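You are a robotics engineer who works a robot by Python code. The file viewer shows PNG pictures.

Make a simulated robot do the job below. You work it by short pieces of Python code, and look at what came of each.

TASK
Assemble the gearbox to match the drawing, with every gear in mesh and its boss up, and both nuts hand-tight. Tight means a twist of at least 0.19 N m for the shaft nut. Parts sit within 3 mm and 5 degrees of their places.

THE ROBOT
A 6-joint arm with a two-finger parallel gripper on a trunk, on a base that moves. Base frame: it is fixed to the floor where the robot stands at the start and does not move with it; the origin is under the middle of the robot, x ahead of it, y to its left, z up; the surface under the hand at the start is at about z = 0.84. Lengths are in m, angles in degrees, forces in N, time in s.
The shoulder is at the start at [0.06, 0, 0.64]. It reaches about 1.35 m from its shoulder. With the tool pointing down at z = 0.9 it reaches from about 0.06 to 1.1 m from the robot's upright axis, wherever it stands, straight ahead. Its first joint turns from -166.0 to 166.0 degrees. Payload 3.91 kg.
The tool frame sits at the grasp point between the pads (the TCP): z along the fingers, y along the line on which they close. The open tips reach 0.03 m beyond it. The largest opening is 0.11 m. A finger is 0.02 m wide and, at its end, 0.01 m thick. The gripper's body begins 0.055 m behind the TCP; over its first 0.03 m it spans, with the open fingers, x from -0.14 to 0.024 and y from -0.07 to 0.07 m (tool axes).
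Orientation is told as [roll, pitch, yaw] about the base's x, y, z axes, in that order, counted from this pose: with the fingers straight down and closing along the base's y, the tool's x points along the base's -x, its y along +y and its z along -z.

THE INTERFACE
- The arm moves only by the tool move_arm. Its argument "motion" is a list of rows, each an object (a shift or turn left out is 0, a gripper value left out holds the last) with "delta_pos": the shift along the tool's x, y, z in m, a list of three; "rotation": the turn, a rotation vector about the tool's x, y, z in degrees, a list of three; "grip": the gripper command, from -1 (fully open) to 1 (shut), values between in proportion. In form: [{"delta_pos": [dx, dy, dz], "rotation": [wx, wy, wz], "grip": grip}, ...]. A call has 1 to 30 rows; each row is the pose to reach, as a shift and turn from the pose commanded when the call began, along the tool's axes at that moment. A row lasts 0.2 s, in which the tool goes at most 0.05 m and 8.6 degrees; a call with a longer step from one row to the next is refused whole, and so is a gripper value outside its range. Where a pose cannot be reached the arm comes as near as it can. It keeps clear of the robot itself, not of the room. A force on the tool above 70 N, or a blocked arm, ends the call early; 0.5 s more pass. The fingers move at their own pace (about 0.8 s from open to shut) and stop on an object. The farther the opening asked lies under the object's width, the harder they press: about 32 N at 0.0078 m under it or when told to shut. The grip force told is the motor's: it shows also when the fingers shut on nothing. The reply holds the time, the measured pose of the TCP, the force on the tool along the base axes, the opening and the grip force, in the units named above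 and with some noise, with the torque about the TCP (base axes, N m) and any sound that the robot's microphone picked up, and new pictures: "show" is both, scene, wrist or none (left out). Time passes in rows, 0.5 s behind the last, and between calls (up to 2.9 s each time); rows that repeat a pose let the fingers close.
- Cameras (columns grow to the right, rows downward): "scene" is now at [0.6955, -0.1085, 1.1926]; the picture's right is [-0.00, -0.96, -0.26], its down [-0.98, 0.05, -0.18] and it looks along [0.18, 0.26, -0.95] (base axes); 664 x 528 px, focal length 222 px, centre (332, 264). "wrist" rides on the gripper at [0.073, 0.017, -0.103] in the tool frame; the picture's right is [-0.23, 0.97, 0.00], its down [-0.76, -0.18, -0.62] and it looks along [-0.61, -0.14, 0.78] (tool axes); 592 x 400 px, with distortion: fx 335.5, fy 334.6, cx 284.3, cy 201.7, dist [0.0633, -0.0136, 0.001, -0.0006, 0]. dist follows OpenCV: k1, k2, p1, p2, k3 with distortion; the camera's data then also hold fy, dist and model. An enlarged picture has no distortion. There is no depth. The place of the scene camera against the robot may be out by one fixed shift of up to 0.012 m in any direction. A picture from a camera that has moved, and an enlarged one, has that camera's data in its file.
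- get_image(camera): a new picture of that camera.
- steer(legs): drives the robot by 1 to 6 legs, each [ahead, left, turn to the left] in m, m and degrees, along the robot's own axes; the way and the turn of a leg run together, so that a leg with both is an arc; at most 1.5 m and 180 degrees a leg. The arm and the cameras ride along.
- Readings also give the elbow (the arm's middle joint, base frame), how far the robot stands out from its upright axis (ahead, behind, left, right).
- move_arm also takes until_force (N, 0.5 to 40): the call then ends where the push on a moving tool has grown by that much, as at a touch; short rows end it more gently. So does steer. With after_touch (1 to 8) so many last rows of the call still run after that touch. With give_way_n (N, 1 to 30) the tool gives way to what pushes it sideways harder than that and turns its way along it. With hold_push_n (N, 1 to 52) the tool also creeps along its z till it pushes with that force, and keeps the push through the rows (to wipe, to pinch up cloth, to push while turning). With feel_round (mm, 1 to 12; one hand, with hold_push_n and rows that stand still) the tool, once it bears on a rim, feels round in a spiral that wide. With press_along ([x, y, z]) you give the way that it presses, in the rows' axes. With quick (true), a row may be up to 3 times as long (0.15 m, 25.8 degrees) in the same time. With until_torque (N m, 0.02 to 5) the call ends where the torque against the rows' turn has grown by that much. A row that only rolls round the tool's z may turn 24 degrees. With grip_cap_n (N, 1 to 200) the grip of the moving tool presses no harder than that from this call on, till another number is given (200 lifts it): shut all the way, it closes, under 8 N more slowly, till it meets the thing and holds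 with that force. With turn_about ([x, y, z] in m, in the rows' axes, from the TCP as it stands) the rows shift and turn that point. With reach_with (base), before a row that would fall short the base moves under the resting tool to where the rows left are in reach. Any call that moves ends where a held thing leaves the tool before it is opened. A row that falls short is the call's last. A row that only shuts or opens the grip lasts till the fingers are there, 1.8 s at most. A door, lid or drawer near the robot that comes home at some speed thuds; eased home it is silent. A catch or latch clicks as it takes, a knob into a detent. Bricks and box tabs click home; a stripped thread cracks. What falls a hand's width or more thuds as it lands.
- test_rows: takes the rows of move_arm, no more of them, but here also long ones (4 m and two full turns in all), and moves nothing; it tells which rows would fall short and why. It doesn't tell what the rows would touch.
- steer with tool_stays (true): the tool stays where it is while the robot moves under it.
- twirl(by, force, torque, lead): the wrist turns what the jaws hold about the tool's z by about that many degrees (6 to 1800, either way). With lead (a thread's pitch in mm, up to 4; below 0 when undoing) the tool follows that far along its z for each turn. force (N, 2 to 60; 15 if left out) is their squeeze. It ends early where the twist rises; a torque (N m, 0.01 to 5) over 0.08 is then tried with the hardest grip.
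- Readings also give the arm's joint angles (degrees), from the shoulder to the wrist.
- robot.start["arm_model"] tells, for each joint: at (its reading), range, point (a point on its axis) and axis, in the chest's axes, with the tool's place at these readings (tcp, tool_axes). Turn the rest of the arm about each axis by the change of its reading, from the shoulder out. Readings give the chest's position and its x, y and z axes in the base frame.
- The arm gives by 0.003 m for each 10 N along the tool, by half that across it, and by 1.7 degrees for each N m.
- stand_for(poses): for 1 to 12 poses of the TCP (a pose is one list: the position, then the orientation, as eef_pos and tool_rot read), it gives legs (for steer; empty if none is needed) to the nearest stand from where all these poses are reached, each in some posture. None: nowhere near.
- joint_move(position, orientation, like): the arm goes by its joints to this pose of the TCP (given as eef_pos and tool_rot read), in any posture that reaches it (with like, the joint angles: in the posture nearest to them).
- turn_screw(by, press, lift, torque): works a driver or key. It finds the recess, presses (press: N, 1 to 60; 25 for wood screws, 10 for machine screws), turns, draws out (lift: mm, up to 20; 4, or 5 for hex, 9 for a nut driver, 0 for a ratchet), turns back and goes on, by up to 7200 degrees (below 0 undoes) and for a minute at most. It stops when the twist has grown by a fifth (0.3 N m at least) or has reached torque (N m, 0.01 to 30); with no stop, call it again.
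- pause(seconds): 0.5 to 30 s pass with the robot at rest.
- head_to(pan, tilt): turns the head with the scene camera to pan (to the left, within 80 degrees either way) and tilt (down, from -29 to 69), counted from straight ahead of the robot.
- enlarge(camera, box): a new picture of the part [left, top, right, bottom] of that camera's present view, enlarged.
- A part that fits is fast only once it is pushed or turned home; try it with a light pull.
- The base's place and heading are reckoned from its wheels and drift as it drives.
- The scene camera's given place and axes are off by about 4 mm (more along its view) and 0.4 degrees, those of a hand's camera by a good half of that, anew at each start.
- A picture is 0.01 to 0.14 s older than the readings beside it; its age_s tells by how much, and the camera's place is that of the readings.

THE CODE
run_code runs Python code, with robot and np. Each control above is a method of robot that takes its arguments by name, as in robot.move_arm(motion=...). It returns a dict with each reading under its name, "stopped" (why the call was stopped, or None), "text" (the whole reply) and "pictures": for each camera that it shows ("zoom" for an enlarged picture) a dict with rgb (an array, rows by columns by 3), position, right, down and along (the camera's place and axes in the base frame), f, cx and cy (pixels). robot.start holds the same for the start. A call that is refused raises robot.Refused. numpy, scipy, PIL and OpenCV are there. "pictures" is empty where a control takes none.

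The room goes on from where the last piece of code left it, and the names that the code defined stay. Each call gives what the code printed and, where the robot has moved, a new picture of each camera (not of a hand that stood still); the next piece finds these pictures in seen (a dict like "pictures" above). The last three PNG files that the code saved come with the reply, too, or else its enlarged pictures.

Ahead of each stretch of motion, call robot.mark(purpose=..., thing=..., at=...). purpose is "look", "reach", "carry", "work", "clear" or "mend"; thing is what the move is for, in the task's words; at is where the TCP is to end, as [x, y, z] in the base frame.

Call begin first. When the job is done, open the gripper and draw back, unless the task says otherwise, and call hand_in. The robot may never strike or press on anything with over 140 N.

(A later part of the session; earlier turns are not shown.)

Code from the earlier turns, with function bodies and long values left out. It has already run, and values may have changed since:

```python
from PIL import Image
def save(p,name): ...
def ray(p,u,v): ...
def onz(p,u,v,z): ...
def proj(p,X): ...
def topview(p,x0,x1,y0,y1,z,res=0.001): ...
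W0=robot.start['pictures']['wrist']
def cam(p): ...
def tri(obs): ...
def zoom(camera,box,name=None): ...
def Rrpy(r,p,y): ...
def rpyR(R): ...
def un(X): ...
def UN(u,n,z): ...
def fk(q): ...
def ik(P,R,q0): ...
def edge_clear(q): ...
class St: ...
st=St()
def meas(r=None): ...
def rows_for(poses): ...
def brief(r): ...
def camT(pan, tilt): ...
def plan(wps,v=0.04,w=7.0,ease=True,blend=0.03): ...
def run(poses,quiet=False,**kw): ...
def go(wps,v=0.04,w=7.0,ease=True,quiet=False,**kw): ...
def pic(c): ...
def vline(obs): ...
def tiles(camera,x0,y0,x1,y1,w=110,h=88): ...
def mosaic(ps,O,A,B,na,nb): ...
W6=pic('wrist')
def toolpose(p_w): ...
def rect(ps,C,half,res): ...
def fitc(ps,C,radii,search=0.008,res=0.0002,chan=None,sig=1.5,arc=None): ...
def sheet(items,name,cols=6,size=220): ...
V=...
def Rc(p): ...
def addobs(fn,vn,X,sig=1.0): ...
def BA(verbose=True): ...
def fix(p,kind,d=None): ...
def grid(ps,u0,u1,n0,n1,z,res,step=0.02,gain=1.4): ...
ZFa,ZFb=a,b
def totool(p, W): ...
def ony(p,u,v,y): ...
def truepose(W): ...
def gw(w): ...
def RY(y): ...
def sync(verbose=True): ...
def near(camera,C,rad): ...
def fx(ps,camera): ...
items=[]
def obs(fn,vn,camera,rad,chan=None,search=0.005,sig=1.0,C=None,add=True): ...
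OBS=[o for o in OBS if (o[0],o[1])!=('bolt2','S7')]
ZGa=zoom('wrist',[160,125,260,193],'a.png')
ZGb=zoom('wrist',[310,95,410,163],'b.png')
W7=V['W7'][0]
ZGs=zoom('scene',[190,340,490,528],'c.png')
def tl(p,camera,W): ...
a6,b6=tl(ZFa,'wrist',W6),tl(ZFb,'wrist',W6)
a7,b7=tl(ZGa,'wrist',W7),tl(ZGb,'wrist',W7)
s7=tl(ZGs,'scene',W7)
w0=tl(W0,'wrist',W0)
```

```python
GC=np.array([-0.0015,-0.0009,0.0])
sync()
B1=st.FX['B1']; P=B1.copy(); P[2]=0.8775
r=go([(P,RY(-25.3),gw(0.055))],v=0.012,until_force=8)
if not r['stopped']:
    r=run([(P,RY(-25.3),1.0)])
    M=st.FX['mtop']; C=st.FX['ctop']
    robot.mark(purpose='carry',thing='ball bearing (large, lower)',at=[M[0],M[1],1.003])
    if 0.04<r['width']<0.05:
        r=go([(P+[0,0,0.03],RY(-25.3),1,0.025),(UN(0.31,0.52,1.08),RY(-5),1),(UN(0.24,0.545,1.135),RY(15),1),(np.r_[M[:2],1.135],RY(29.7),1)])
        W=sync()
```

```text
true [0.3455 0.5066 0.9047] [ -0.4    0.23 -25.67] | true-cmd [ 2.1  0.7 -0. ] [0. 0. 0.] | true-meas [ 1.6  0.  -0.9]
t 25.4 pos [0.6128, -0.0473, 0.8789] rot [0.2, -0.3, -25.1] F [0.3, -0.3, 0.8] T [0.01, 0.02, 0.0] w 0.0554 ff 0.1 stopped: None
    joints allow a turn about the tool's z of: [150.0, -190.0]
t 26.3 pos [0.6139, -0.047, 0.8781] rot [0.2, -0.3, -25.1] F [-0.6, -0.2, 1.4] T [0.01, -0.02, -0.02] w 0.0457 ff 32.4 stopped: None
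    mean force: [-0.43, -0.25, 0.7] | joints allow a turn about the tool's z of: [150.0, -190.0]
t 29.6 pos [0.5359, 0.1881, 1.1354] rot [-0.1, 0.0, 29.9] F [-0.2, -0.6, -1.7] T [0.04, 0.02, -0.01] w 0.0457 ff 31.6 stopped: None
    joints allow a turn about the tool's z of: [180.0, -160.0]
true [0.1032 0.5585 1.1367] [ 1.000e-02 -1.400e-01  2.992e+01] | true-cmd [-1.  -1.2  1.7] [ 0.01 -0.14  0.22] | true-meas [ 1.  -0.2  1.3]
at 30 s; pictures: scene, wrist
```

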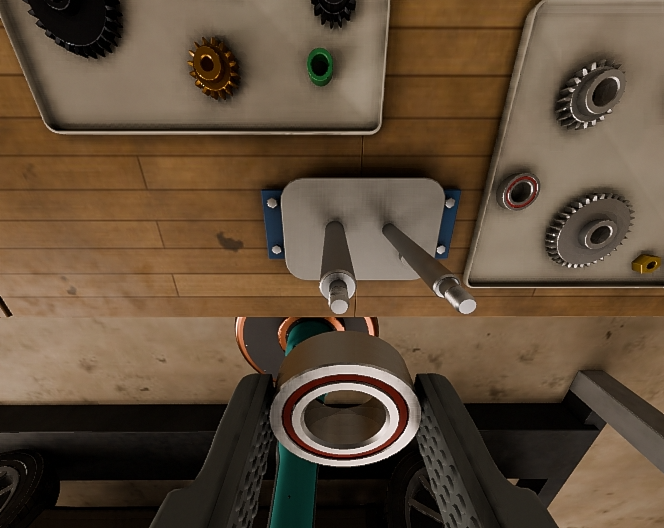

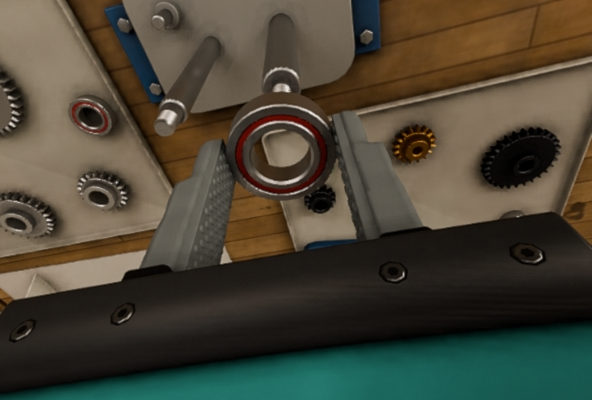

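```python
items=[]
for fn in ('ctop','mtop'): obs(fn,'S8','scene',(0.0038,0.0052),search=0.003)
obs('ctop','W8','wrist',(0.0038,0.0052),search=0.003)
for camera,vn in (('scene','S8'),('wrist','W8')):
    obs('B2',vn,camera,(0.015,0.021),'red',search=0.003)
    obs('g65',vn,camera,(0.011,0.0135),search=0.003)
    obs('bolt1',vn,camera,(0.005,0.0075),search=0.003,sig=1.5)
obs('g107','S8','scene',(0.011,0.0135),search=0.003)
obs('bolt2','W8','wrist',(0.005,0.0075),search=0.003,sig=1.5)
obs('stud','W8','wrist',(0.0038,0.0052),search=0.003,sig=1.5)
sheet(items,'a.png',cols=6,size=230)
BA()
zoom('scene',[300,250,490,340],'b.png')
```

```text
ctop S8 [0.1756 0.56   1.0531] 4.7
mtop S8 [0.1033 0.5595 1.0529] 4.7
ctop W8 [0.1761 0.5608 1.0531] 4.7
B2 S8 [0.3468 0.6079 0.8563] 16.6
g65 S8 [0.3962 0.713  0.8658] 12.6
bolt1 S8 [0.2588 0.5937 0.8518] 6.0
B2 W8 [0.3476 0.6078 0.8563] 19.4
g65 W8 [0.3973 0.7131 0.8658] 12.8
bolt1 W8 [0.2593 0.5935 0.8518] 6.1
g107 S8 [0.4643 0.5539 0.8662] 12.6
bolt2 W8 [0.2597 0.5274 0.8517] 6.1
stud W8 [0.2038 0.5243 0.9115] 4.9
rms 0.61
cal [ 1.02 -1.   -2.09 -0.07  0.15 -0.02 -2.65  3.77 -2.28  0.05  1.4   1.77
 -0.12  0.31  0.21]
sd  [0.45 0.63 0.58 0.08 0.08 0.07 0.85 0.86 2.51 0.76 1.61 2.03 0.11 0.1
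 0.1 ]
B1 [0.3452 0.5095 0.8566] [0.8 0.8 2.5]
B2 [0.3473 0.6079 0.8565] [0.9 0.8 2.5]
bolt1 [0.2593 0.5936 0.8517] [0.8 0.8 2.5]
bolt2 [0.2596 0.5275 0.8517] [0.8 0.8 2.6]
ctop [0.1756 0.5603 1.0537] [0.8 0.7 2.5]
g107 [0.4654 0.5538 0.8662] [0.9 0.8 2.5]
g65 [0.3968 0.7132 0.866 ] [1.  0.8 2.6]
g83 [0.5338 0.7293 0.8664] [1.4 0.9 3.2]
g95 [0.6495 0.6202 0.8655] [1.2 1.1 2.8]
mtop [0.1034 0.5597 1.0534] [0.8 0.8 2.5]
stud [0.2033 0.5246 0.9118] [0.8 0.8 2.5]
at 30 s; pictures: a.png, b.png
```

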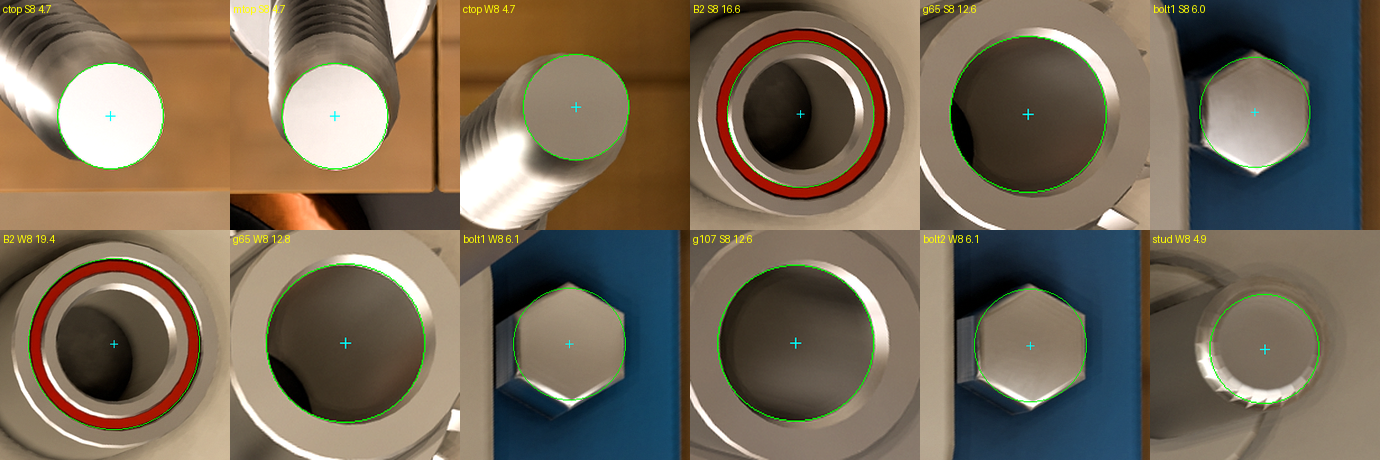

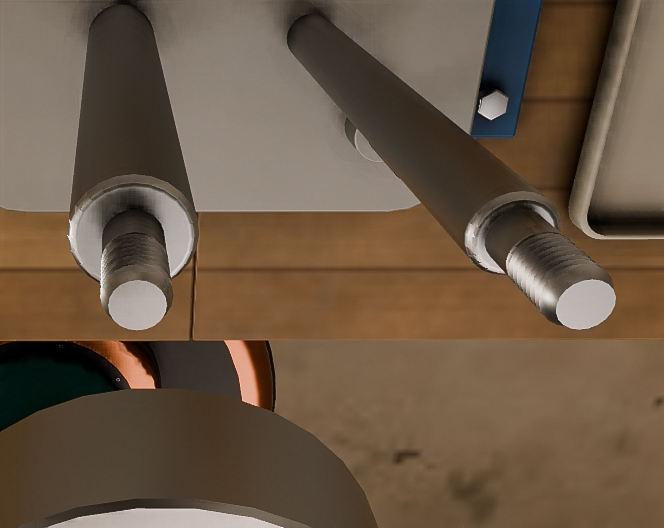

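```python
a7,b7=tl(ZGa,'wrist',W7),tl(ZGb,'wrist',W7); s7=tl(ZGs,'scene',W7)
c1,c2,c3=tri([(a7,308,92),(s7,504,254)])[0],tri([(a7,394,300),(s7,523,164)])[0],tri([(b7,196,99),(s7,149,255)])[0]
GC=np.array([(c1[0]+c2[0])/2,(c1[1]+c3[1])/2,(c1[2]+c2[2]+c3[2])/3-0.03]); print('GC',GC*1000)
def stereo(C,rad,chan=None,search=0.003,cams=('wrist','scene'),res=None,arc=None,show=True,tag=''):
    """centre of a horizontal circle from both cameras"""
    C=np.array(C,float); pics={c:fx(near(c,C,rad[1]+search+0.003),c) for c in cams}; res=res or (0.0002 if rad[1]>0.01 else 0.0001)
    for it in range(2):
        A=np.zeros((3,3)); b=np.zeros(3); out=[]
        for c in cams:
            X,rr,vis=fitc(pics[c],C,rad,search=search if it==0 else 0.0012,chan=chan,res=res,arc=None if arc is None else arc.get(c))
            o=pics[c][0]['position']; d=(X-o)/np.linalg.norm(X-o); M_=np.eye(3)-np.outer(d,d); A+=M_; b+=M_@o; out.append((c,X,rr,vis))
        if len(cams)>1: C=np.linalg.solve(A,b)
        else: C=out[0][1]
    for c,X,rr,vis in out:
        items.append((f'{tag} {c} r{rr*1000:.1f}',vis))
    print(tag,un(C),' '.join(f'{c}:{(un(X-C)[:2]*1000).round(1)} r{rr*1000:.1f}' for c,X,rr,vis in out))
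    return C
items=[]
W=sync()
H=stereo(st.P+st.R@[0,0,0.021],(0.015,0.021),'red',tag='held'); hb=st.R.T@(H-st.P); print('in hand',hb*1000)
M=st.FX['mtop']; C=st.FX['ctop']
zs=zoom('scene',[300,250,490,340]); zs=fx(zs,'scene')
def zat(p,u,v,XY):
    d=ray(p,u,v); o=p['position']; t=((np.array(XY[:2])-o[:2])@d[:2])/(d[:2]@d[:2]); return (o+t*d)[2]
for z in (1.018,1.02,1.022,1.024):
    X,rr,vis=fitc(zs,np.r_[M[:2],z],(0.0105,0.0118),search=0.003,res=0.0001); print(z,un(X),rr)
items.append(('shoulder',vis))
zw=fx(zoom('wrist',[140,0,340,135],'b.png'),'wrist')
sheet(items,'a.png',cols=3,size=350)
```

```text
GC [-1.16692286 -0.92501116 -0.30766746]
true [0.1032 0.5581 1.137 ] [ 1.000e-02 -1.400e-01  2.992e+01] | true-cmd [ 0.  -0.3  0.3] [0. 0. 0.] | true-meas [ 1.1 -0.6  1.6]
held [0.103  0.5587 1.1153] wrist:[ 0. -0.] r16.8 scene:[-0.  0.] r19.4
in hand [-0.49880557  0.23342494 21.71681521]
1.018 [0.1061 0.5563 1.018 ] 0.0105
1.02 [0.106  0.5563 1.02  ] 0.0106
1.022 [0.1056 0.5563 1.022 ] 0.011299999999999996
1.024 [0.1039 0.5564 1.024 ] 0.011499999999999995
at 30 s; pictures: b.png, a.png
```

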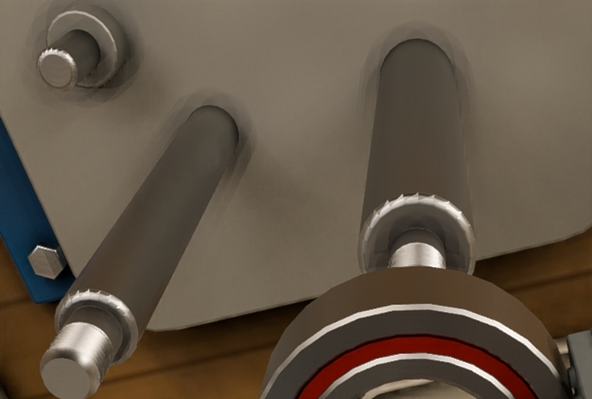

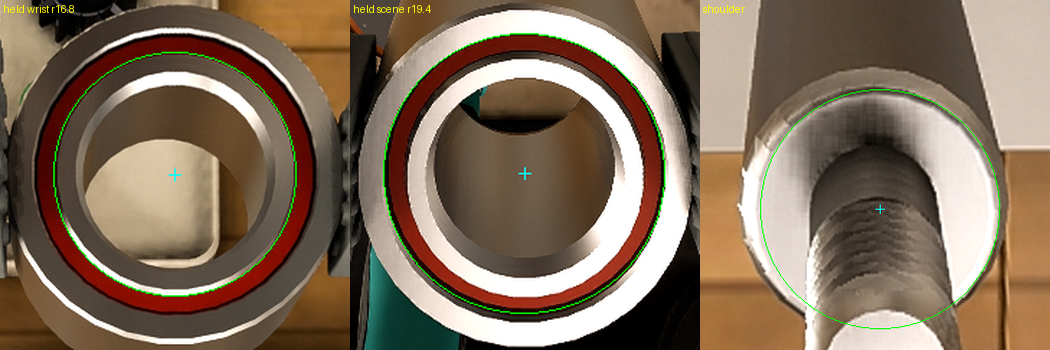

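```python
def RT(yaw,phi): return Rrpy(0,phi,yaw)
q=st.last['joint angles']
G=np.array([hb[0],hb[1],0.026])
for yaw in (75,90,105):
    for z in (0.985,0.925):
        R=RT(yaw,32); qq,e=ik(np.r_[M[:2],z]-R@G,R,q); print(yaw,z,qq.round(0),round(e,4))
def at(Xw,R,h): return np.array(Xw,float)-R@np.array(h,float)
R=RY(95)
r=go([(at(np.r_[M[:2],1.080],R,hb),R,1),(at(np.r_[M[:2],1.050],R,hb),R,1,0.015)])
W=sync(); items=[]
H=stereo(st.P+st.R@hb,(0.015,0.021),'red',tag='held',search=0.002); print('in hand',st.R.T@(H-st.P)*1000)
T=stereo(M,(0.0038,0.0052),tag='top'); sheet(items,'a.png',cols=4,size=300)
```

```text
75 0.985 [-31.   0.   0. 100. -22. 103. -45.] 0.0
75 0.925 [-31.   1.   0. 106. -22.  97. -42.] 0.0
90 0.985 [-33.  -2.   0. 103. -27.  97. -56.] 0.0
90 0.925 [-33.  -1.   0. 108. -26.  92. -54.] 0.0
105 0.985 [-34.  -5.   0. 105. -30.  91. -68.] 0.0
105 0.925 [-34.  -4.   0. 111. -30.  86. -65.] 0.0
t 32.5 pos [0.5376, 0.1885, 1.0698] rot [0.0, 0.0, 95.0] F [-0.3, -0.9, -1.5] T [0.0, 0.05, 0.02] w 0.0457 ff 31.5 stopped: None
    joints allow a turn about the tool's z of: [240.0, -90.0]
true [0.1018 0.561  1.0698] [-1.000e-02 -8.000e-02  9.489e+01] | true-cmd [-2.2  1.3 -1.9] [-0.01 -0.08 -0.11] | true-meas [-0.9  0.7  0. ]
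held [0.1019 0.5607 1.0495] wrist:[-0.2 -0.2] r16.6 scene:[0.3 0.1] r16.8
in hand [ 0.27625919  0.25238422 20.32163575]
top [0.102  0.5602 1.0535] wrist:[-0.1 -0.2] r4.7 scene:[0.2 0.2] r4.6
at 32 s; pictures: scene, wrist, a.png
```

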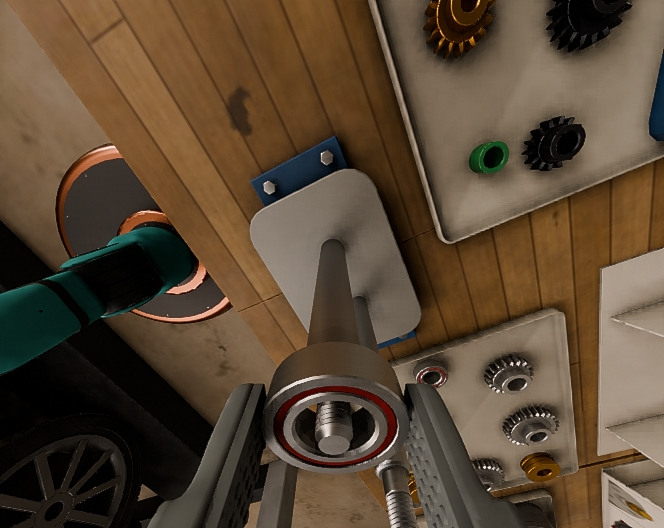

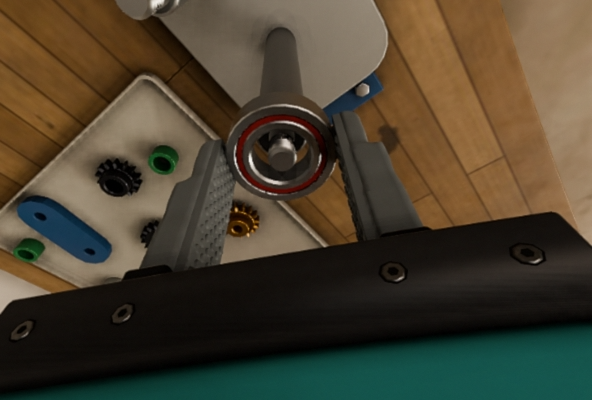

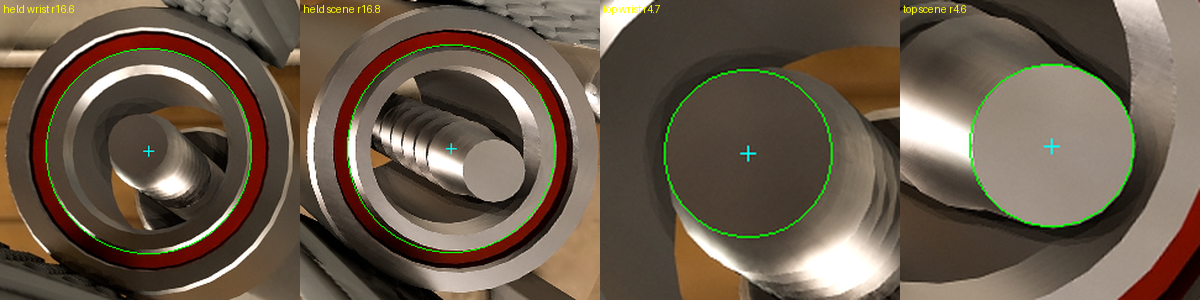

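```python
items=[]
obs('mtop','S9','scene',(0.0038,0.0052),search=0.003); obs('mtop','W9','wrist',(0.0038,0.0052),search=0.003)
obs('g65','S9','scene',(0.011,0.0135),search=0.004); obs('g83','S9','scene',(0.011,0.0135),search=0.004); obs('B2','S9','scene',(0.015,0.021),'red',search=0.004)
s9=fx(V['S9'][0],'scene'); w9=fx(V['W9'][0],'wrist')
st.FX['bolt3']=onz(s9,327,157,0.8517); st.FX['bolt4']=onz(s9,269,187,0.8517)
obs('bolt3','S9','scene',(0.005,0.0075),search=0.003,sig=1.5); obs('bolt3','W9','wrist',(0.005,0.0075),search=0.003,sig=1.5)
sheet(items,'a.png',cols=7,size=200)
BA()
for k,v in st.VD.items(): print(k,(v*np.r_[[1000]*3,[57.3]*3]).round(2))
```

```text
mtop S9 [0.1022 0.5604 1.0534] 4.6
mtop W9 [0.1019 0.56   1.0534] 4.7
g65 S9 [0.3968 0.7129 0.866 ] 12.6
g83 S9 [0.5331 0.7288 0.8664] 12.4
B2 S9 [0.347  0.6079 0.8565] 16.8
bolt3 S9 [0.0197 0.5926 0.8517] 6.1
bolt3 W9 [0.0186 0.5901 0.8517] 5.1
rms 0.59
cal [ 0.89 -1.17 -2.15 -0.07  0.17 -0.05 -3.21  4.16 -2.07  0.7   0.98  1.29
 -0.14  0.21  0.17]
sd  [0.36 0.48 0.55 0.07 0.06 0.07 0.54 0.59 2.43 0.47 1.5  1.9  0.1  0.09
 0.09]
B1 [0.3447 0.5093 0.8566] [0.5 0.5 2.4]
B2 [0.3468 0.6078 0.8565] [0.5 0.5 2.4]
bolt1 [0.2588 0.5935 0.8517] [0.5 0.5 2.4]
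bolt2 [0.2591 0.5274 0.8517] [0.5 0.5 2.5]
bolt3 [0.0185 0.5918 0.8476] [0.6 0.8 3.2]
ctop [0.1749 0.5601 1.0538] [0.4 0.5 2.4]
g107 [0.4649 0.5537 0.8664] [0.6 0.6 2.4]
g65 [0.3964 0.7132 0.8661] [0.6 0.6 2.5]
g83 [0.5335 0.7296 0.8662] [0.8 0.7 2.5]
g95 [0.6491 0.6201 0.8659] [1.1 0.9 2.7]
mtop [0.1026 0.5595 1.0534] [0.4 0.5 2.4]
stud [0.2027 0.5245 0.9118] [0.5 0.5 2.4]
S0 [ 0.22 -0.36  0.45  0.07  0.06 -0.  ]
S1 [-0.01 -0.11  0.16 -0.01  0.03  0.02]
S2 [-0.04  0.13 -0.47  0.01 -0.01 -0.01]
S3 [ 0.05 -0.22  0.09 -0.    0.03 -0.05]
S4 [ 0.07  0.03 -0.03  0.02 -0.06  0.  ]
S6 [-0.47  0.24 -0.45 -0.09 -0.08  0.01]
S7 [ 0.09  0.28 -0.1   0.02 -0.01 -0.03]
S8 [ 0.12  0.06 -0.09 -0.08 -0.02 -0.02]
S9 [-0.1  -0.05  0.43 -0.04  0.07  0.09]
W0 [-0.05  0.24  0.14  0.15 -0.02  0.06]
W6 [ 0.06  0.1   0.1   0.08  0.   -0.01]
W7 [-0.15 -0.29  0.16 -0.07  0.01 -0.  ]
W8 [ 0.16  0.12 -0.24  0.08 -0.    0.03]
W9 [-0.01 -0.19 -0.16 -0.06 -0.19 -0.07]
at 32 s; pictures: a.png
```

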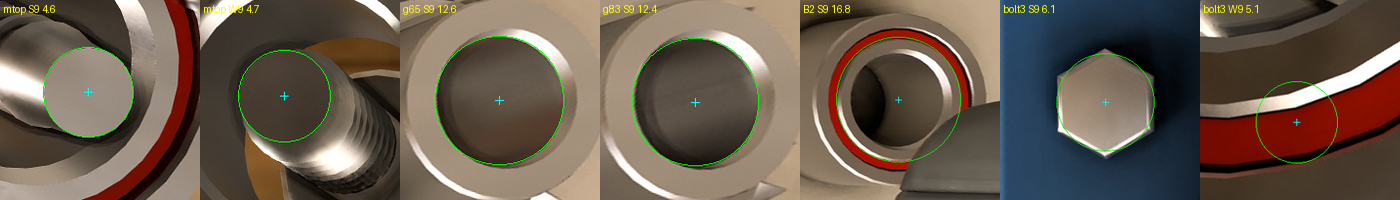

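```python
OBS=[o for o in OBS if o[0]!='bolt3']
def recal(verbose=False):
    global GC,M,C,STUD
    BA(verbose)
    a7,b7=fix(ZGa,'W7'),fix(ZGb,'W7'); s7=fix(ZGs,'S7')
    a7,b7,s7=[totool(x,W7) for x in (fx(ZGa,'wrist'),fx(ZGb,'wrist'),fx(ZGs,'scene'))]
    c1,c2,c3=tri([(a7,308,92),(s7,504,254)])[0],tri([(a7,394,300),(s7,523,164)])[0],tri([(b7,196,99),(s7,149,255)])[0]
    GC=np.array([(c1[0]+c2[0])/2,(c1[1]+c3[1])/2,(c1[2]+c2[2]+c3[2])/3-0.03]); print('GC',(GC*1000).round(2))
    M,C,STUD=st.FX['mtop'],st.FX['ctop'],st.FX['stud']; print('M',un(M),'C',un(C),'stud',un(STUD))
recal()
W=sync(); items=[]
H=stereo(st.P+st.R@hb,(0.015,0.021),'red',tag='held',search=0.002); hb=st.R.T@(H-st.P); print('in hand',hb*1000)
T=stereo(M,(0.0038,0.0052),tag='top')
R=RY(95)
r=go([(at(np.r_[T[:2],0.995],R,hb),R,1)],v=0.01,until_force=6)
W=sync()
```

```text
GC [-0.51 -0.67 -0.64]
M [0.1026 0.5593 1.0536] C [0.175  0.5598 1.054 ] stud [0.2027 0.5243 0.912 ]
true [0.1023 0.5605 1.0701] [-1.000e-02 -8.000e-02  9.489e+01] | true-cmd [ 0.5 -0.5  0.3] [0. 0. 0.] | true-meas [-0.4  0.2  0.3]
held [0.1021 0.56   1.0494] wrist:[-0. -0.] r16.6 scene:[0. 0.] r16.8
in hand [ 0.11194828  0.57963664 20.75009961]
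top [0.1022 0.5595 1.0534] wrist:[-0. -0.] r4.7 scene:[0. 0.] r4.6
t 35.2 pos [0.5381, 0.1886, 1.0169] rot [0.1, 0.1, 94.8] F [-1.0, 0.2, -1.1] T [-0.01, -0.01, 0.0] w 0.0457 ff 31.7 stopped: None
    joints allow a turn about the tool's z of: [240.0, -90.0]
true [0.1033 0.5608 1.0163] [ 2.000e-02 -8.000e-02  9.486e+01] | true-cmd [0.9 0.8 0.6] [ 0.02 -0.08 -0.14] | true-meas [ 0.5 -0.  -0.6]
at 35 s; pictures: scene, wrist, 209_zoom.png, 211_zoom.png, 213_zoom.png
```

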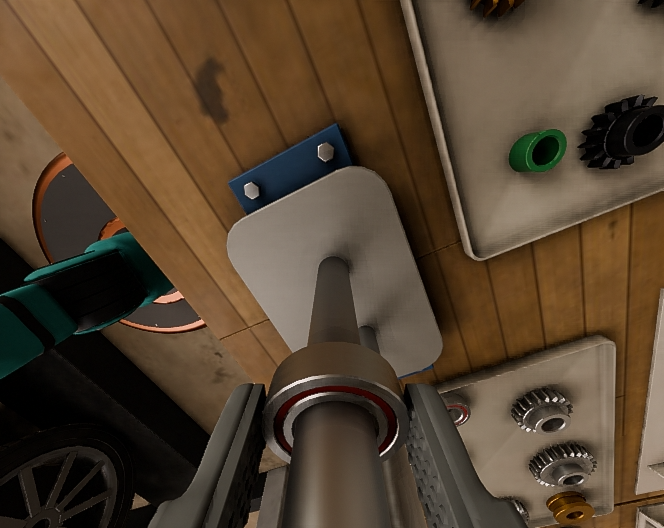

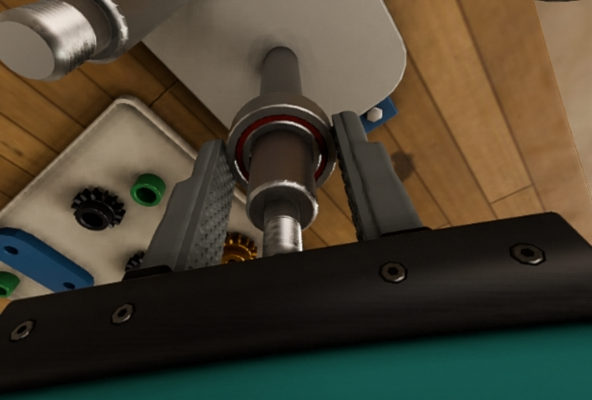

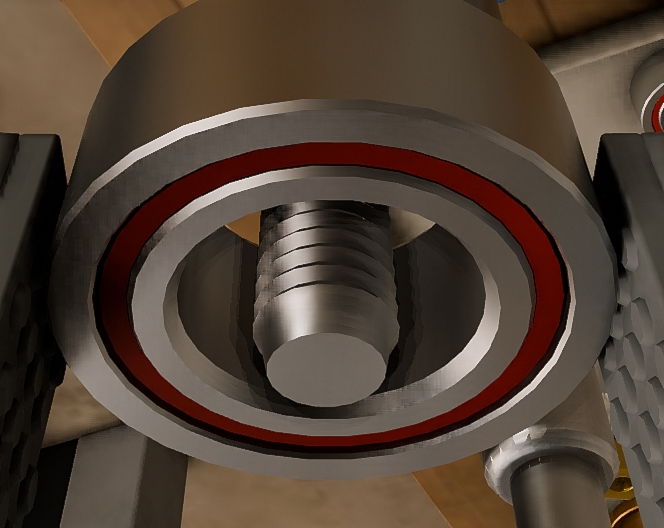

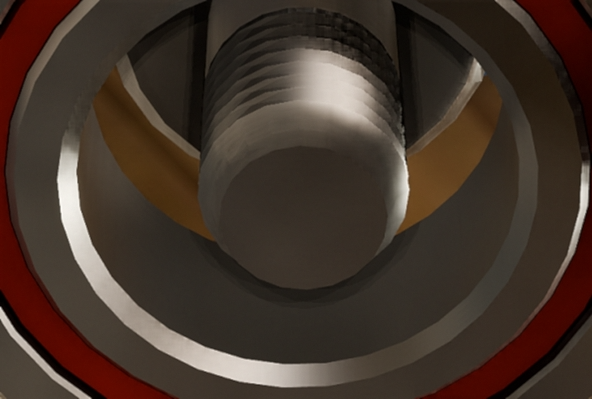

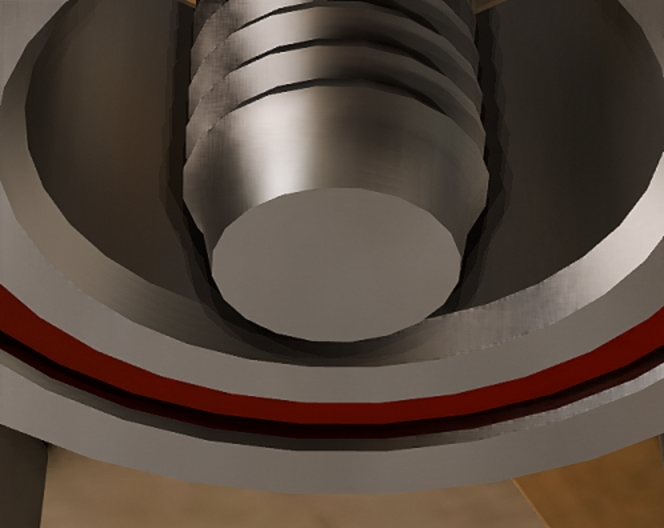

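```python
G=np.array([hb[0],hb[1],0.0255]); Gz=(st.P+st.R@G)[2]; XY=M[:2]
poses=[(st.P,st.R,1)]*2
for a in np.linspace(0,1,9)[1:]:
    R=RT(95,32*a); poses.append((at(np.r_[XY,Gz-0.006*a*a],R,G),R,1))
r=run(poses,grip_cap_n=8,until_force=12)
W=sync(); items=[]
save(zoom('wrist',[190,70,380,260]),'a.png')
```

```text
t 37.6 pos [0.5365, 0.202, 1.0063] rot [-0.3, 32.4, 95.1] F [2.9, -1.1, 3.3] T [0.0, -0.05, 0.08] w 0.0464 ff 9.2 stopped: None
    joints allow a turn about the tool's z of: [230.0, -110.0]
true [0.0891 0.5667 1.0073] [-0.41 32.31 95.07] | true-cmd [-1.4  1.2  0.9] [-0.41  0.31  0.07] | true-meas [-1.3  0.6  1. ]
at 38 s; pictures: scene, wrist, a.png
```

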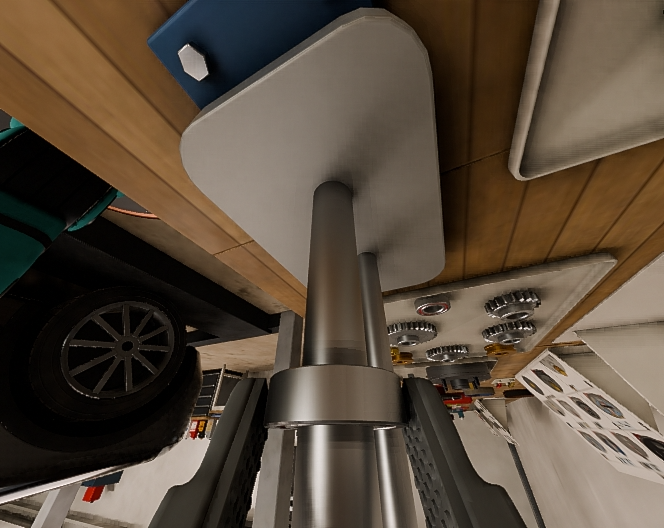

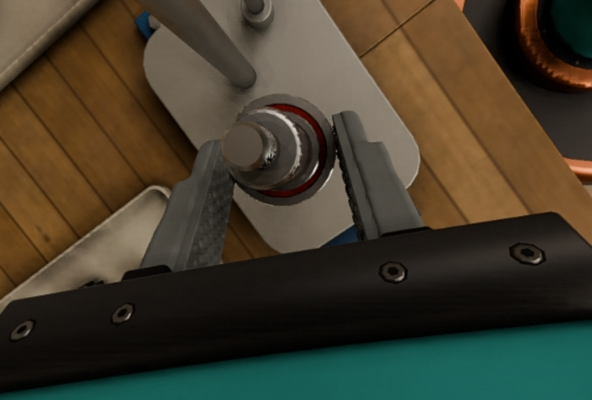

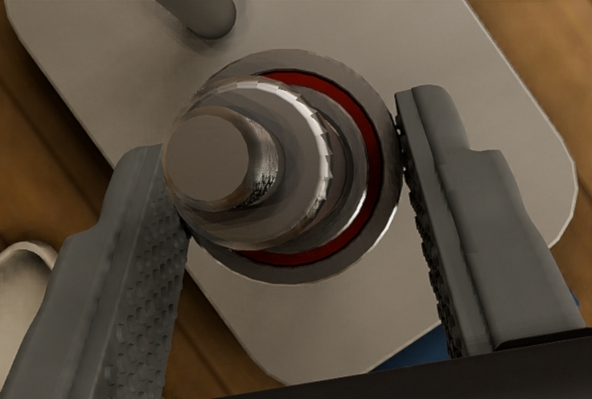

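```python
R=RT(95,32); Gn=st.P+st.R@G; print('G',un(Gn))
XY2=(Gn[:2]+M[:2])/2+np.array([0.0005,-0.0002])
r=go([(at(np.r_[XY2,0.923],R,G),R,1)],v=0.01,until_force=6)
if not r['stopped']:
    robot.mark(purpose='clear',thing='ball bearing (large, lower)',at=(st.P-st.R[:,2]*0.06).tolist())
    r=run([(st.P,st.R,gw(0.058))],grip_cap_n=200)
a=grid(fix(V['S4'],'S4'),-0.26,0.18,0.66,1.04,0.857,0.0006,gain=1.6); b=grid(fix(V['S3'],'S3'),-0.26,0.18,0.66,1.04,0.857,0.0006,gain=1.6)
S=Image.new('RGB',(a.width*2,a.height)); S.paste(a,(0,0)); S.paste(b,(a.width,0)); S.save('a.png')
```

```text
G [0.1014 0.5606 0.9858]
t 41.1 pos [0.5378, 0.2008, 0.944] rot [-0.3, 31.6, 94.9] F [4.7, 1.1, -3.0] T [0.08, -0.07, 0.07] w 0.0463 ff 9.4 stopped: stopped in row 8: the force on the tool changed by as much as was asked; the commanded pose now lies on the row's line, as far along as the tool got
    joints allow a turn about the tool's z of: [230.0, -110.0] | stopped in row 8: the force on the tool changed by as much as was asked; the commanded pose now lies on the row's line, as far along as the tool got
at 41 s; pictures: scene, wrist, a.png
```

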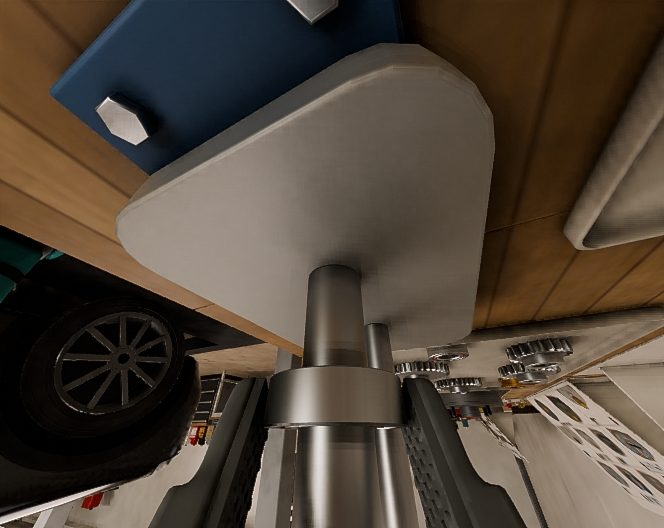

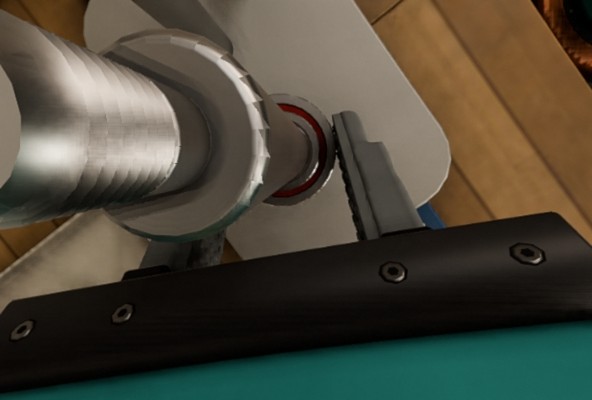

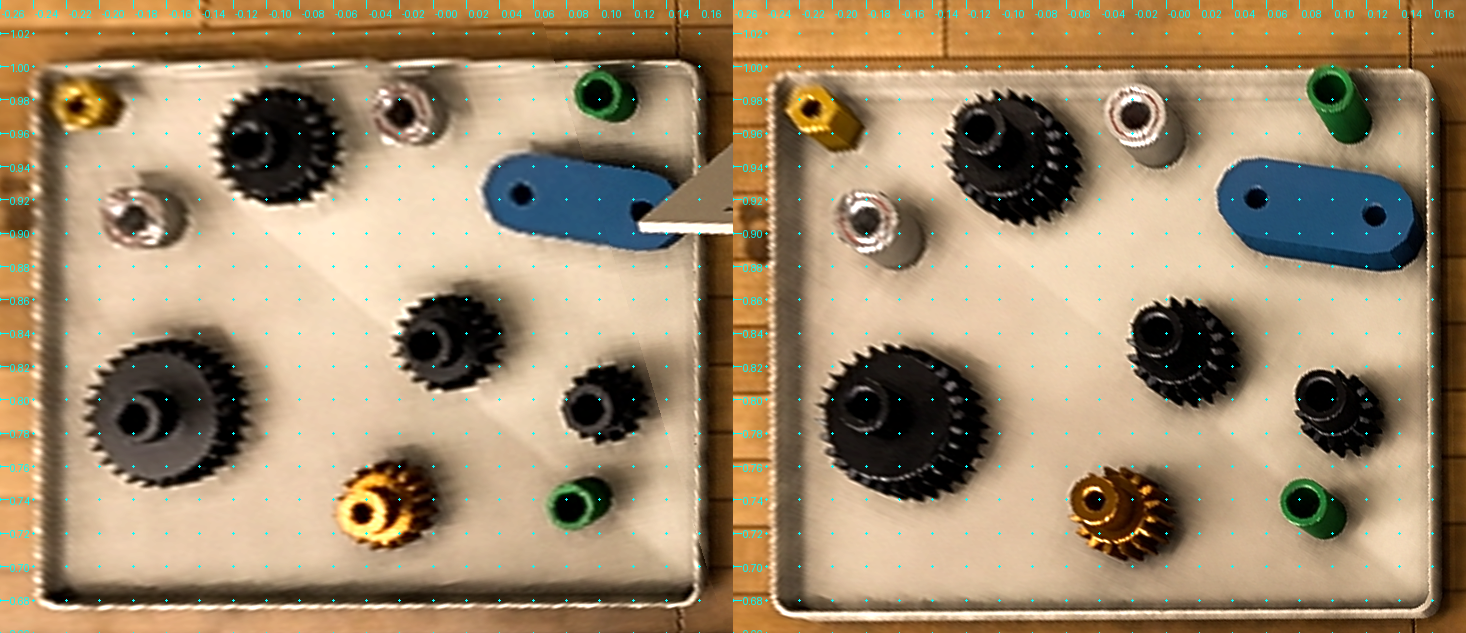

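```python
W=sync()
robot.mark(purpose='clear',thing='ball bearing (large, lower)',at=(st.P-st.R[:,2]*0.07).tolist())
r=run([(st.P,st.R,gw(0.058))],grip_cap_n=200)
s=fx(pic('scene'),'scene'); save(s,'a.png')
PHI=34; E=np.array([-0.0065,0,0.03])
SB1=UN(-0.180,0.909,0.857)
P1=st.P-st.R[:,2]*0.07
Rg=RT(-75,PHI); Pg=at(np.r_[SB1[:2],0.90],Rg,E)
q=st.last['joint angles']
wps=[(P1,st.R,gw(0.058)),(UN(0.0,0.68,1.03),RT(50,22),gw(0.055)),(UN(-0.08,0.80,1.02),RT(-10,18),gw(0.05)),(Pg+[0,0,0.03],RT(-65,31),gw(0.045)),(Pg,Rg,gw(0.045))]
for P,R,g in wps+[(at(np.r_[SB1[:2],0.847],Rg,E),Rg,0)]:
    q,e=ik(P,R,q); print(un(P),q.round(0),round(e,4),edge_clear(q))
```

```text
true [0.0907 0.5661 0.9454] [-0.37 31.45 94.66] | true-cmd [-1.3 -0.5  1.4] [-0.07 -0.15 -0.24] | true-meas [-1.3 -0.5  1.4]
t 42.1 pos [0.5379, 0.2006, 0.9442] rot [-0.3, 31.6, 95.0] F [-0.3, 0.1, 0.0] T [-0.04, 0.0, -0.02] w 0.0581 ff 0.1 stopped: None
    mean force: [0.13, 0.49, -0.69] | joints allow a turn about the tool's z of: [230.0, -110.0]
[0.0574 0.5812 1.0051] [-37.  -1.   0. 102. -27.  96. -57.] 0.0 0.333
[-0.    0.68  1.03] [-34.  11.   0.  84.  -6. 107. -16.] 0.0 0.281
[-0.08  0.8   1.02] [-35.  21.   0.  70.  13. 102.  46.] 0.0 0.227
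[-0.169   0.9061  0.9585] [-36.  26.   0.  71.  31.  79.  96.] 0.0 0.195
[-0.169   0.9061  0.9285] [-36.  24.   0.  77.  34.  69. 101.] 0.0 0.207
[-0.169   0.9061  0.8755] [-36.  25.   0.  82.  35.  65.  98.] 0.0 0.202
at 42 s; pictures: scene, wrist, a.png
```

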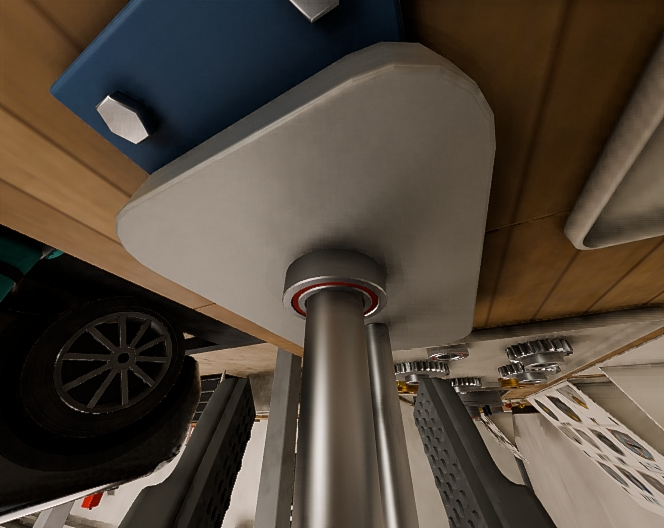

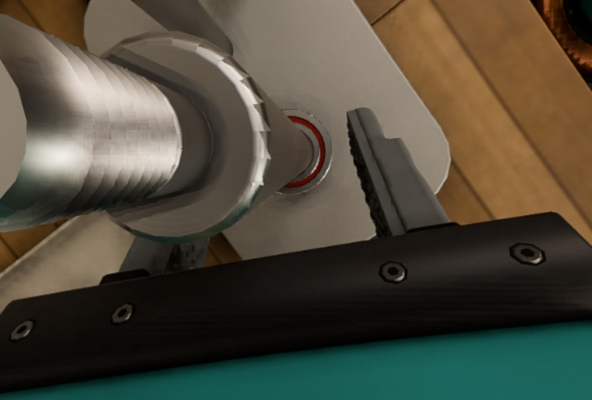

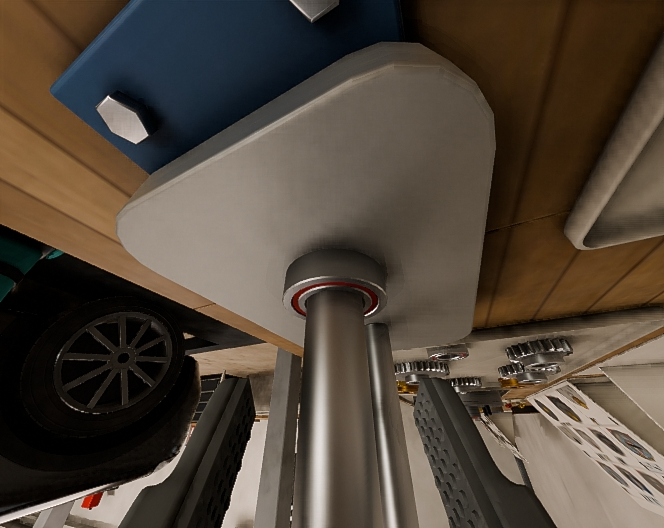

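```python
items=[]
for z in (0.880,0.882,0.884):
    X,rr,vis=fitc(fx(near('scene',np.r_[M[:2],z],0.03),'scene'),np.r_[M[:2],z],(0.015,0.021),search=0.004,chan='red'); print(z,un(X),rr)
def segd(a,b,pts):
    t=np.clip(((pts-a)@(b-a))/((b-a)@(b-a)),0,1); return np.linalg.norm(pts-(a+t[:,None]*(b-a)),axis=1).min()
def check(poses,q=None,verbose=True):
    q=q if q is not None else st.last['joint angles']
    SH=np.array([np.r_[s[:2],z] for s in (M,C) for z in np.linspace(0.87,1.054,12)])
    PN=np.array([UN(u,0.885+(1.04-0.885)*t,1.104+(0.845-1.104)*t) for u in np.linspace(0.275,0.70,12) for t in np.linspace(0,1,6)])
    worst=dict(fore=9,wrist=9,panel=9,edge=9,err=0,j6=0,j7=0)
    for P,R,g in poses:
        q,e=ik(P,R,q); _,_,pts=fk(q)
        worst['fore']=min(worst['fore'],segd(pts[3],pts[4],SH),segd(pts[4],pts[5],SH))
        worst['wrist']=min(worst['wrist'],segd(pts[5],P-R[:,2]*0.13,SH))
        worst['panel']=min(worst['panel'],segd(pts[4],pts[5],PN),segd(pts[5],P,PN),segd(P+R@[-0.08,0,-0.13],P+R@[-0.1,0,-0.05],PN))
        worst['edge']=min(worst['edge'],edge_clear(q)); worst['err']=max(worst['err'],e); worst['j6']=max(worst['j6'],abs(q[5])); worst['j7']=max(worst['j7'],abs(q[6]))
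    if verbose: print(len(poses),'rows',{k:round(float(v),3) for k,v in worst.items()})
    return worst
ps=plan(wps,v=0.04,w=8.0); check(ps)
robot.mark(purpose='reach',thing='ball bearing (small, lower)',at=at(np.r_[SB1[:2],0.847],Rg,E).tolist())
r=run(ps)
r=robot.head_to(pan=0,tilt=48); st.last=r; print(r['head pan, tilt'])
W=sync()
```

```text
0.88 [0.1073 0.5565 0.88  ] 0.01900000000000001
0.882 [0.1053 0.5582 0.882 ] 0.019800000000000012
0.884 [0.1016 0.5598 0.884 ] 0.016600000000000004
25 rows {'fore': 0.144, 'wrist': 0.089, 'panel': 0.279, 'edge': 0.196, 'err': 0.0, 'j6': 107.591, 'j7': 100.896}
t 48.4 pos [0.7008, 0.5942, 0.9241] rot [-0.9, 33.7, -75.4] F [0.0, -0.3, 0.5] T [0.01, 0.04, 0.03] w 0.0459 ff 0.2 stopped: None
    joints allow a turn about the tool's z of: [70.0, -270.0]
[-0.1, 30.2]
true [-0.1678  0.902   0.9245] [ -1.04  33.57 -75.52] | true-cmd [ 1.2 -4.1 -4. ] [-1.04 -0.43 -0.52] | true-meas [ 1.1 -1.   0.4]
at 49 s; pictures: scene, wrist, 228_zoom.png, 230_zoom.png, 232_zoom.png
```

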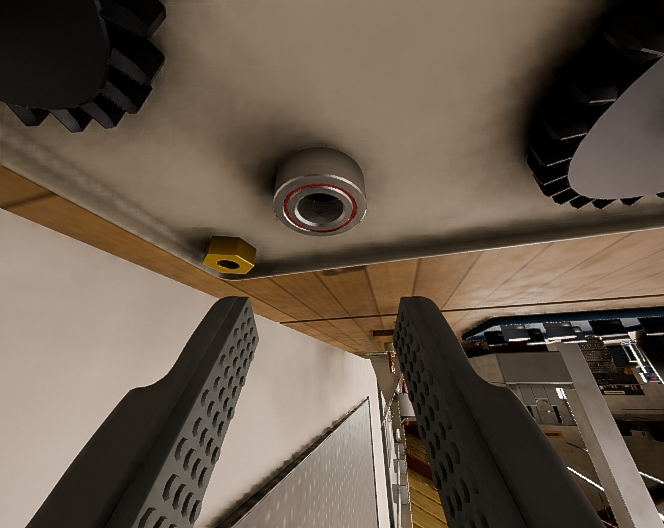

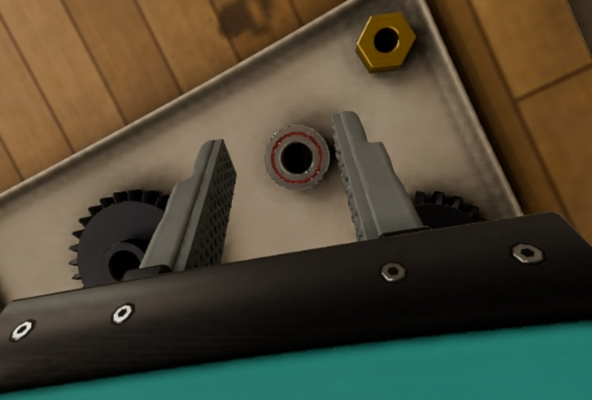

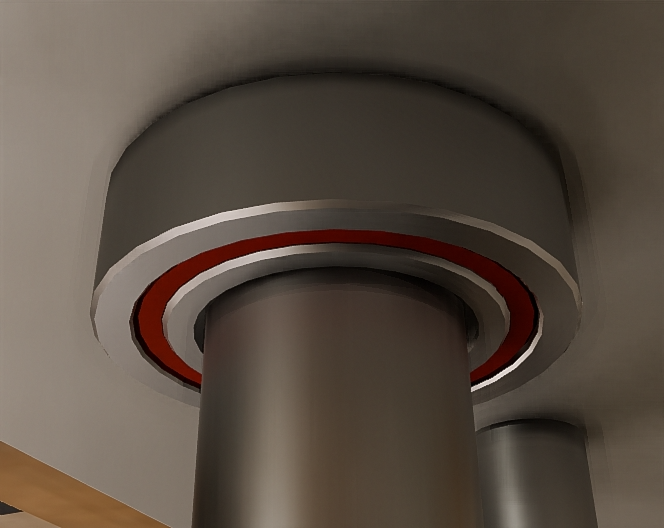

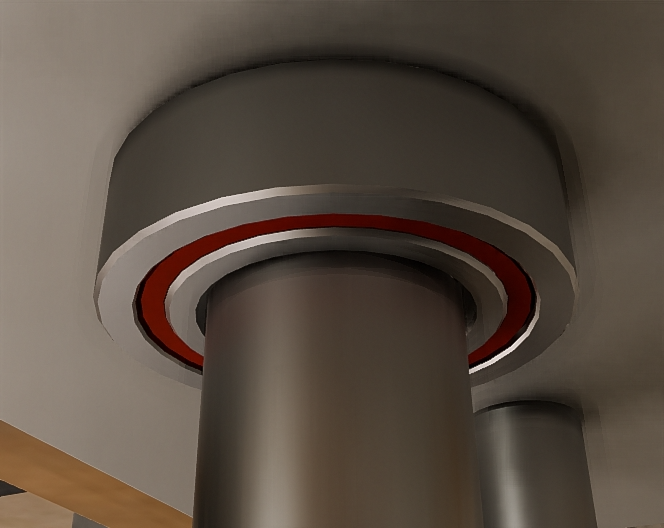

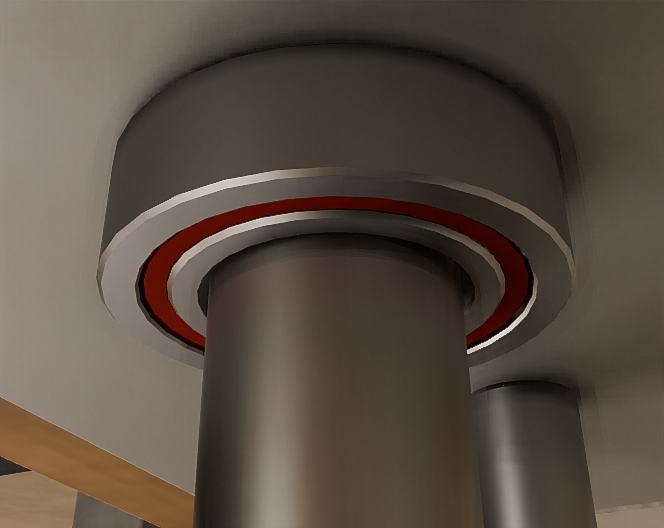

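```python
print(st.last['text'])
s=tl(pic('scene'),'scene',W); print(s['position'],s['along'])
items=[]
SB1=stereo(SB1,(0.011,0.0155),'red',tag='SB1',search=0.005)
N2=stereo(onz(fx(W,'wrist'),386,40,0.8545),(0.005,0.0075),tag='nut2',cams=('wrist',))
sheet(items,'a.png',cols=4,size=300)
```

```text
clock: 49.5
eef_pos: [0.7007, 0.5941, 0.9241]
tool_rot: [-0.9, 33.7, -75.4]
wrist_force: [-0.5, -0.2, -0.5]
torque: [-0.01, 0.0, -0.01]
width: 0.0459
finger_force: 0.0
joint angles: [-35.8, 23.5, 0.0, 78.1, 33.9, 69.3, 101.1]
elbow: [0.2864, 0.164, 1.1637]
robot x, y, heading: [-0.0008, -0.0033, 0.2]
stands out: [0.802, 0.305, 0.626, 0.305]
chest position: [0.0623, 0.0011, 0.6399]
chest axes: [[1.0, 0.0, -0.0042], [0.0, 1.0, -0.0024], [0.0042, 0.0024, 1.0]]
head pan, tilt: [-0.1, 30.2]
cut short: leg 1
[-0.05381128 -0.00229925 -0.02527059] [ 0.5050049  -0.00434508  0.86310554]
SB1 [-0.1792  0.9069  0.8574] wrist:[0.1 0.1] r14.4 scene:[-0.  -0.1] r13.2
nut2 [-0.2142  0.9765  0.8545] wrist:[0. 0.] r6.4
at 49 s; pictures: a.png
```

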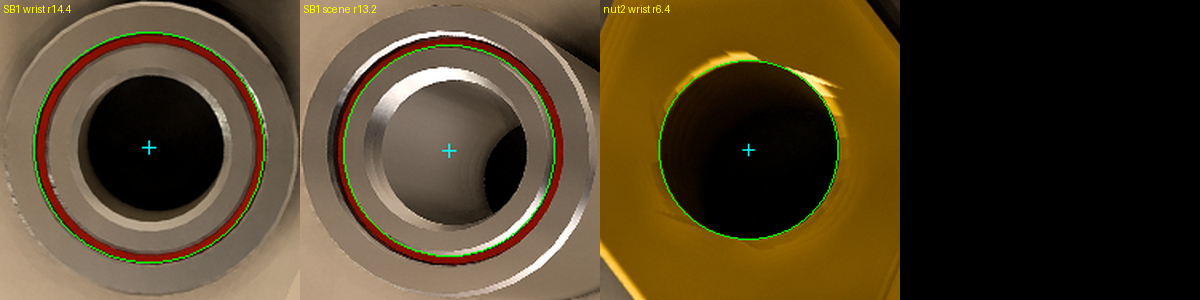

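```python
r=robot.head_to(pan=0,tilt=26); st.last=r; print(r['head pan, tilt'],r['text'].split('\n')[-1])
PHI=30; Rg=RT(-90,PHI); g=gw(0.045)
Pg=at(np.r_[SB1[:2],0.8472],Rg,E)
r=go([(Pg+[0,0,0.018],Rg,g)],v=0.02)
W=sync()
r=go([(Pg,Rg,g)],v=0.01,until_force=5)
W=sync()
if not r['stopped']: r=run([(st.P,st.R,1)])
```

```text
[-0.1, 26.1] head pan, tilt: [-0.1, 26.1]
t 51.9 pos [0.6993, 0.5967, 0.8932] rot [0.4, 30.2, -89.8] F [-0.5, -0.6, 0.7] T [0.0, -0.01, 0.01] w 0.0459 ff 0.0 stopped: None
    joints allow a turn about the tool's z of: [50.0, -280.0]
true [-0.1717  0.903   0.8936] [  0.28  30.18 -89.89] | true-cmd [-0.6  0.7 -0.8] [0.28 0.18 0.11] | true-meas [ 0.2 -0.1  0.4]
t 53.1 pos [0.7004, 0.5972, 0.8758] rot [-0.2, 30.2, -90.1] F [-0.7, -0.2, 0.2] T [-0.02, 0.0, 0.01] w 0.0459 ff 0.0 stopped: None
    joints allow a turn about the tool's z of: [50.0, -280.0]
true [-0.17    0.9018  0.8778] [ -0.27  30.01 -90.17] | true-cmd [ 1.1 -0.5  1.3] [-0.27  0.01 -0.17] | true-meas [ 1.7 -2.5  2. ]
t 54.2 pos [0.7006, 0.5968, 0.8756] rot [-0.2, 30.0, -90.1] F [-0.7, -0.4, 0.5] T [0.01, 0.0, -0.02] w 0.0361 ff 31.8 stopped: None
    mean force: [-0.23, 0.1, -0.11] | joints allow a turn about the tool's z of: [50.0, -280.0]
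at 54 s; pictures: scene, wrist
```

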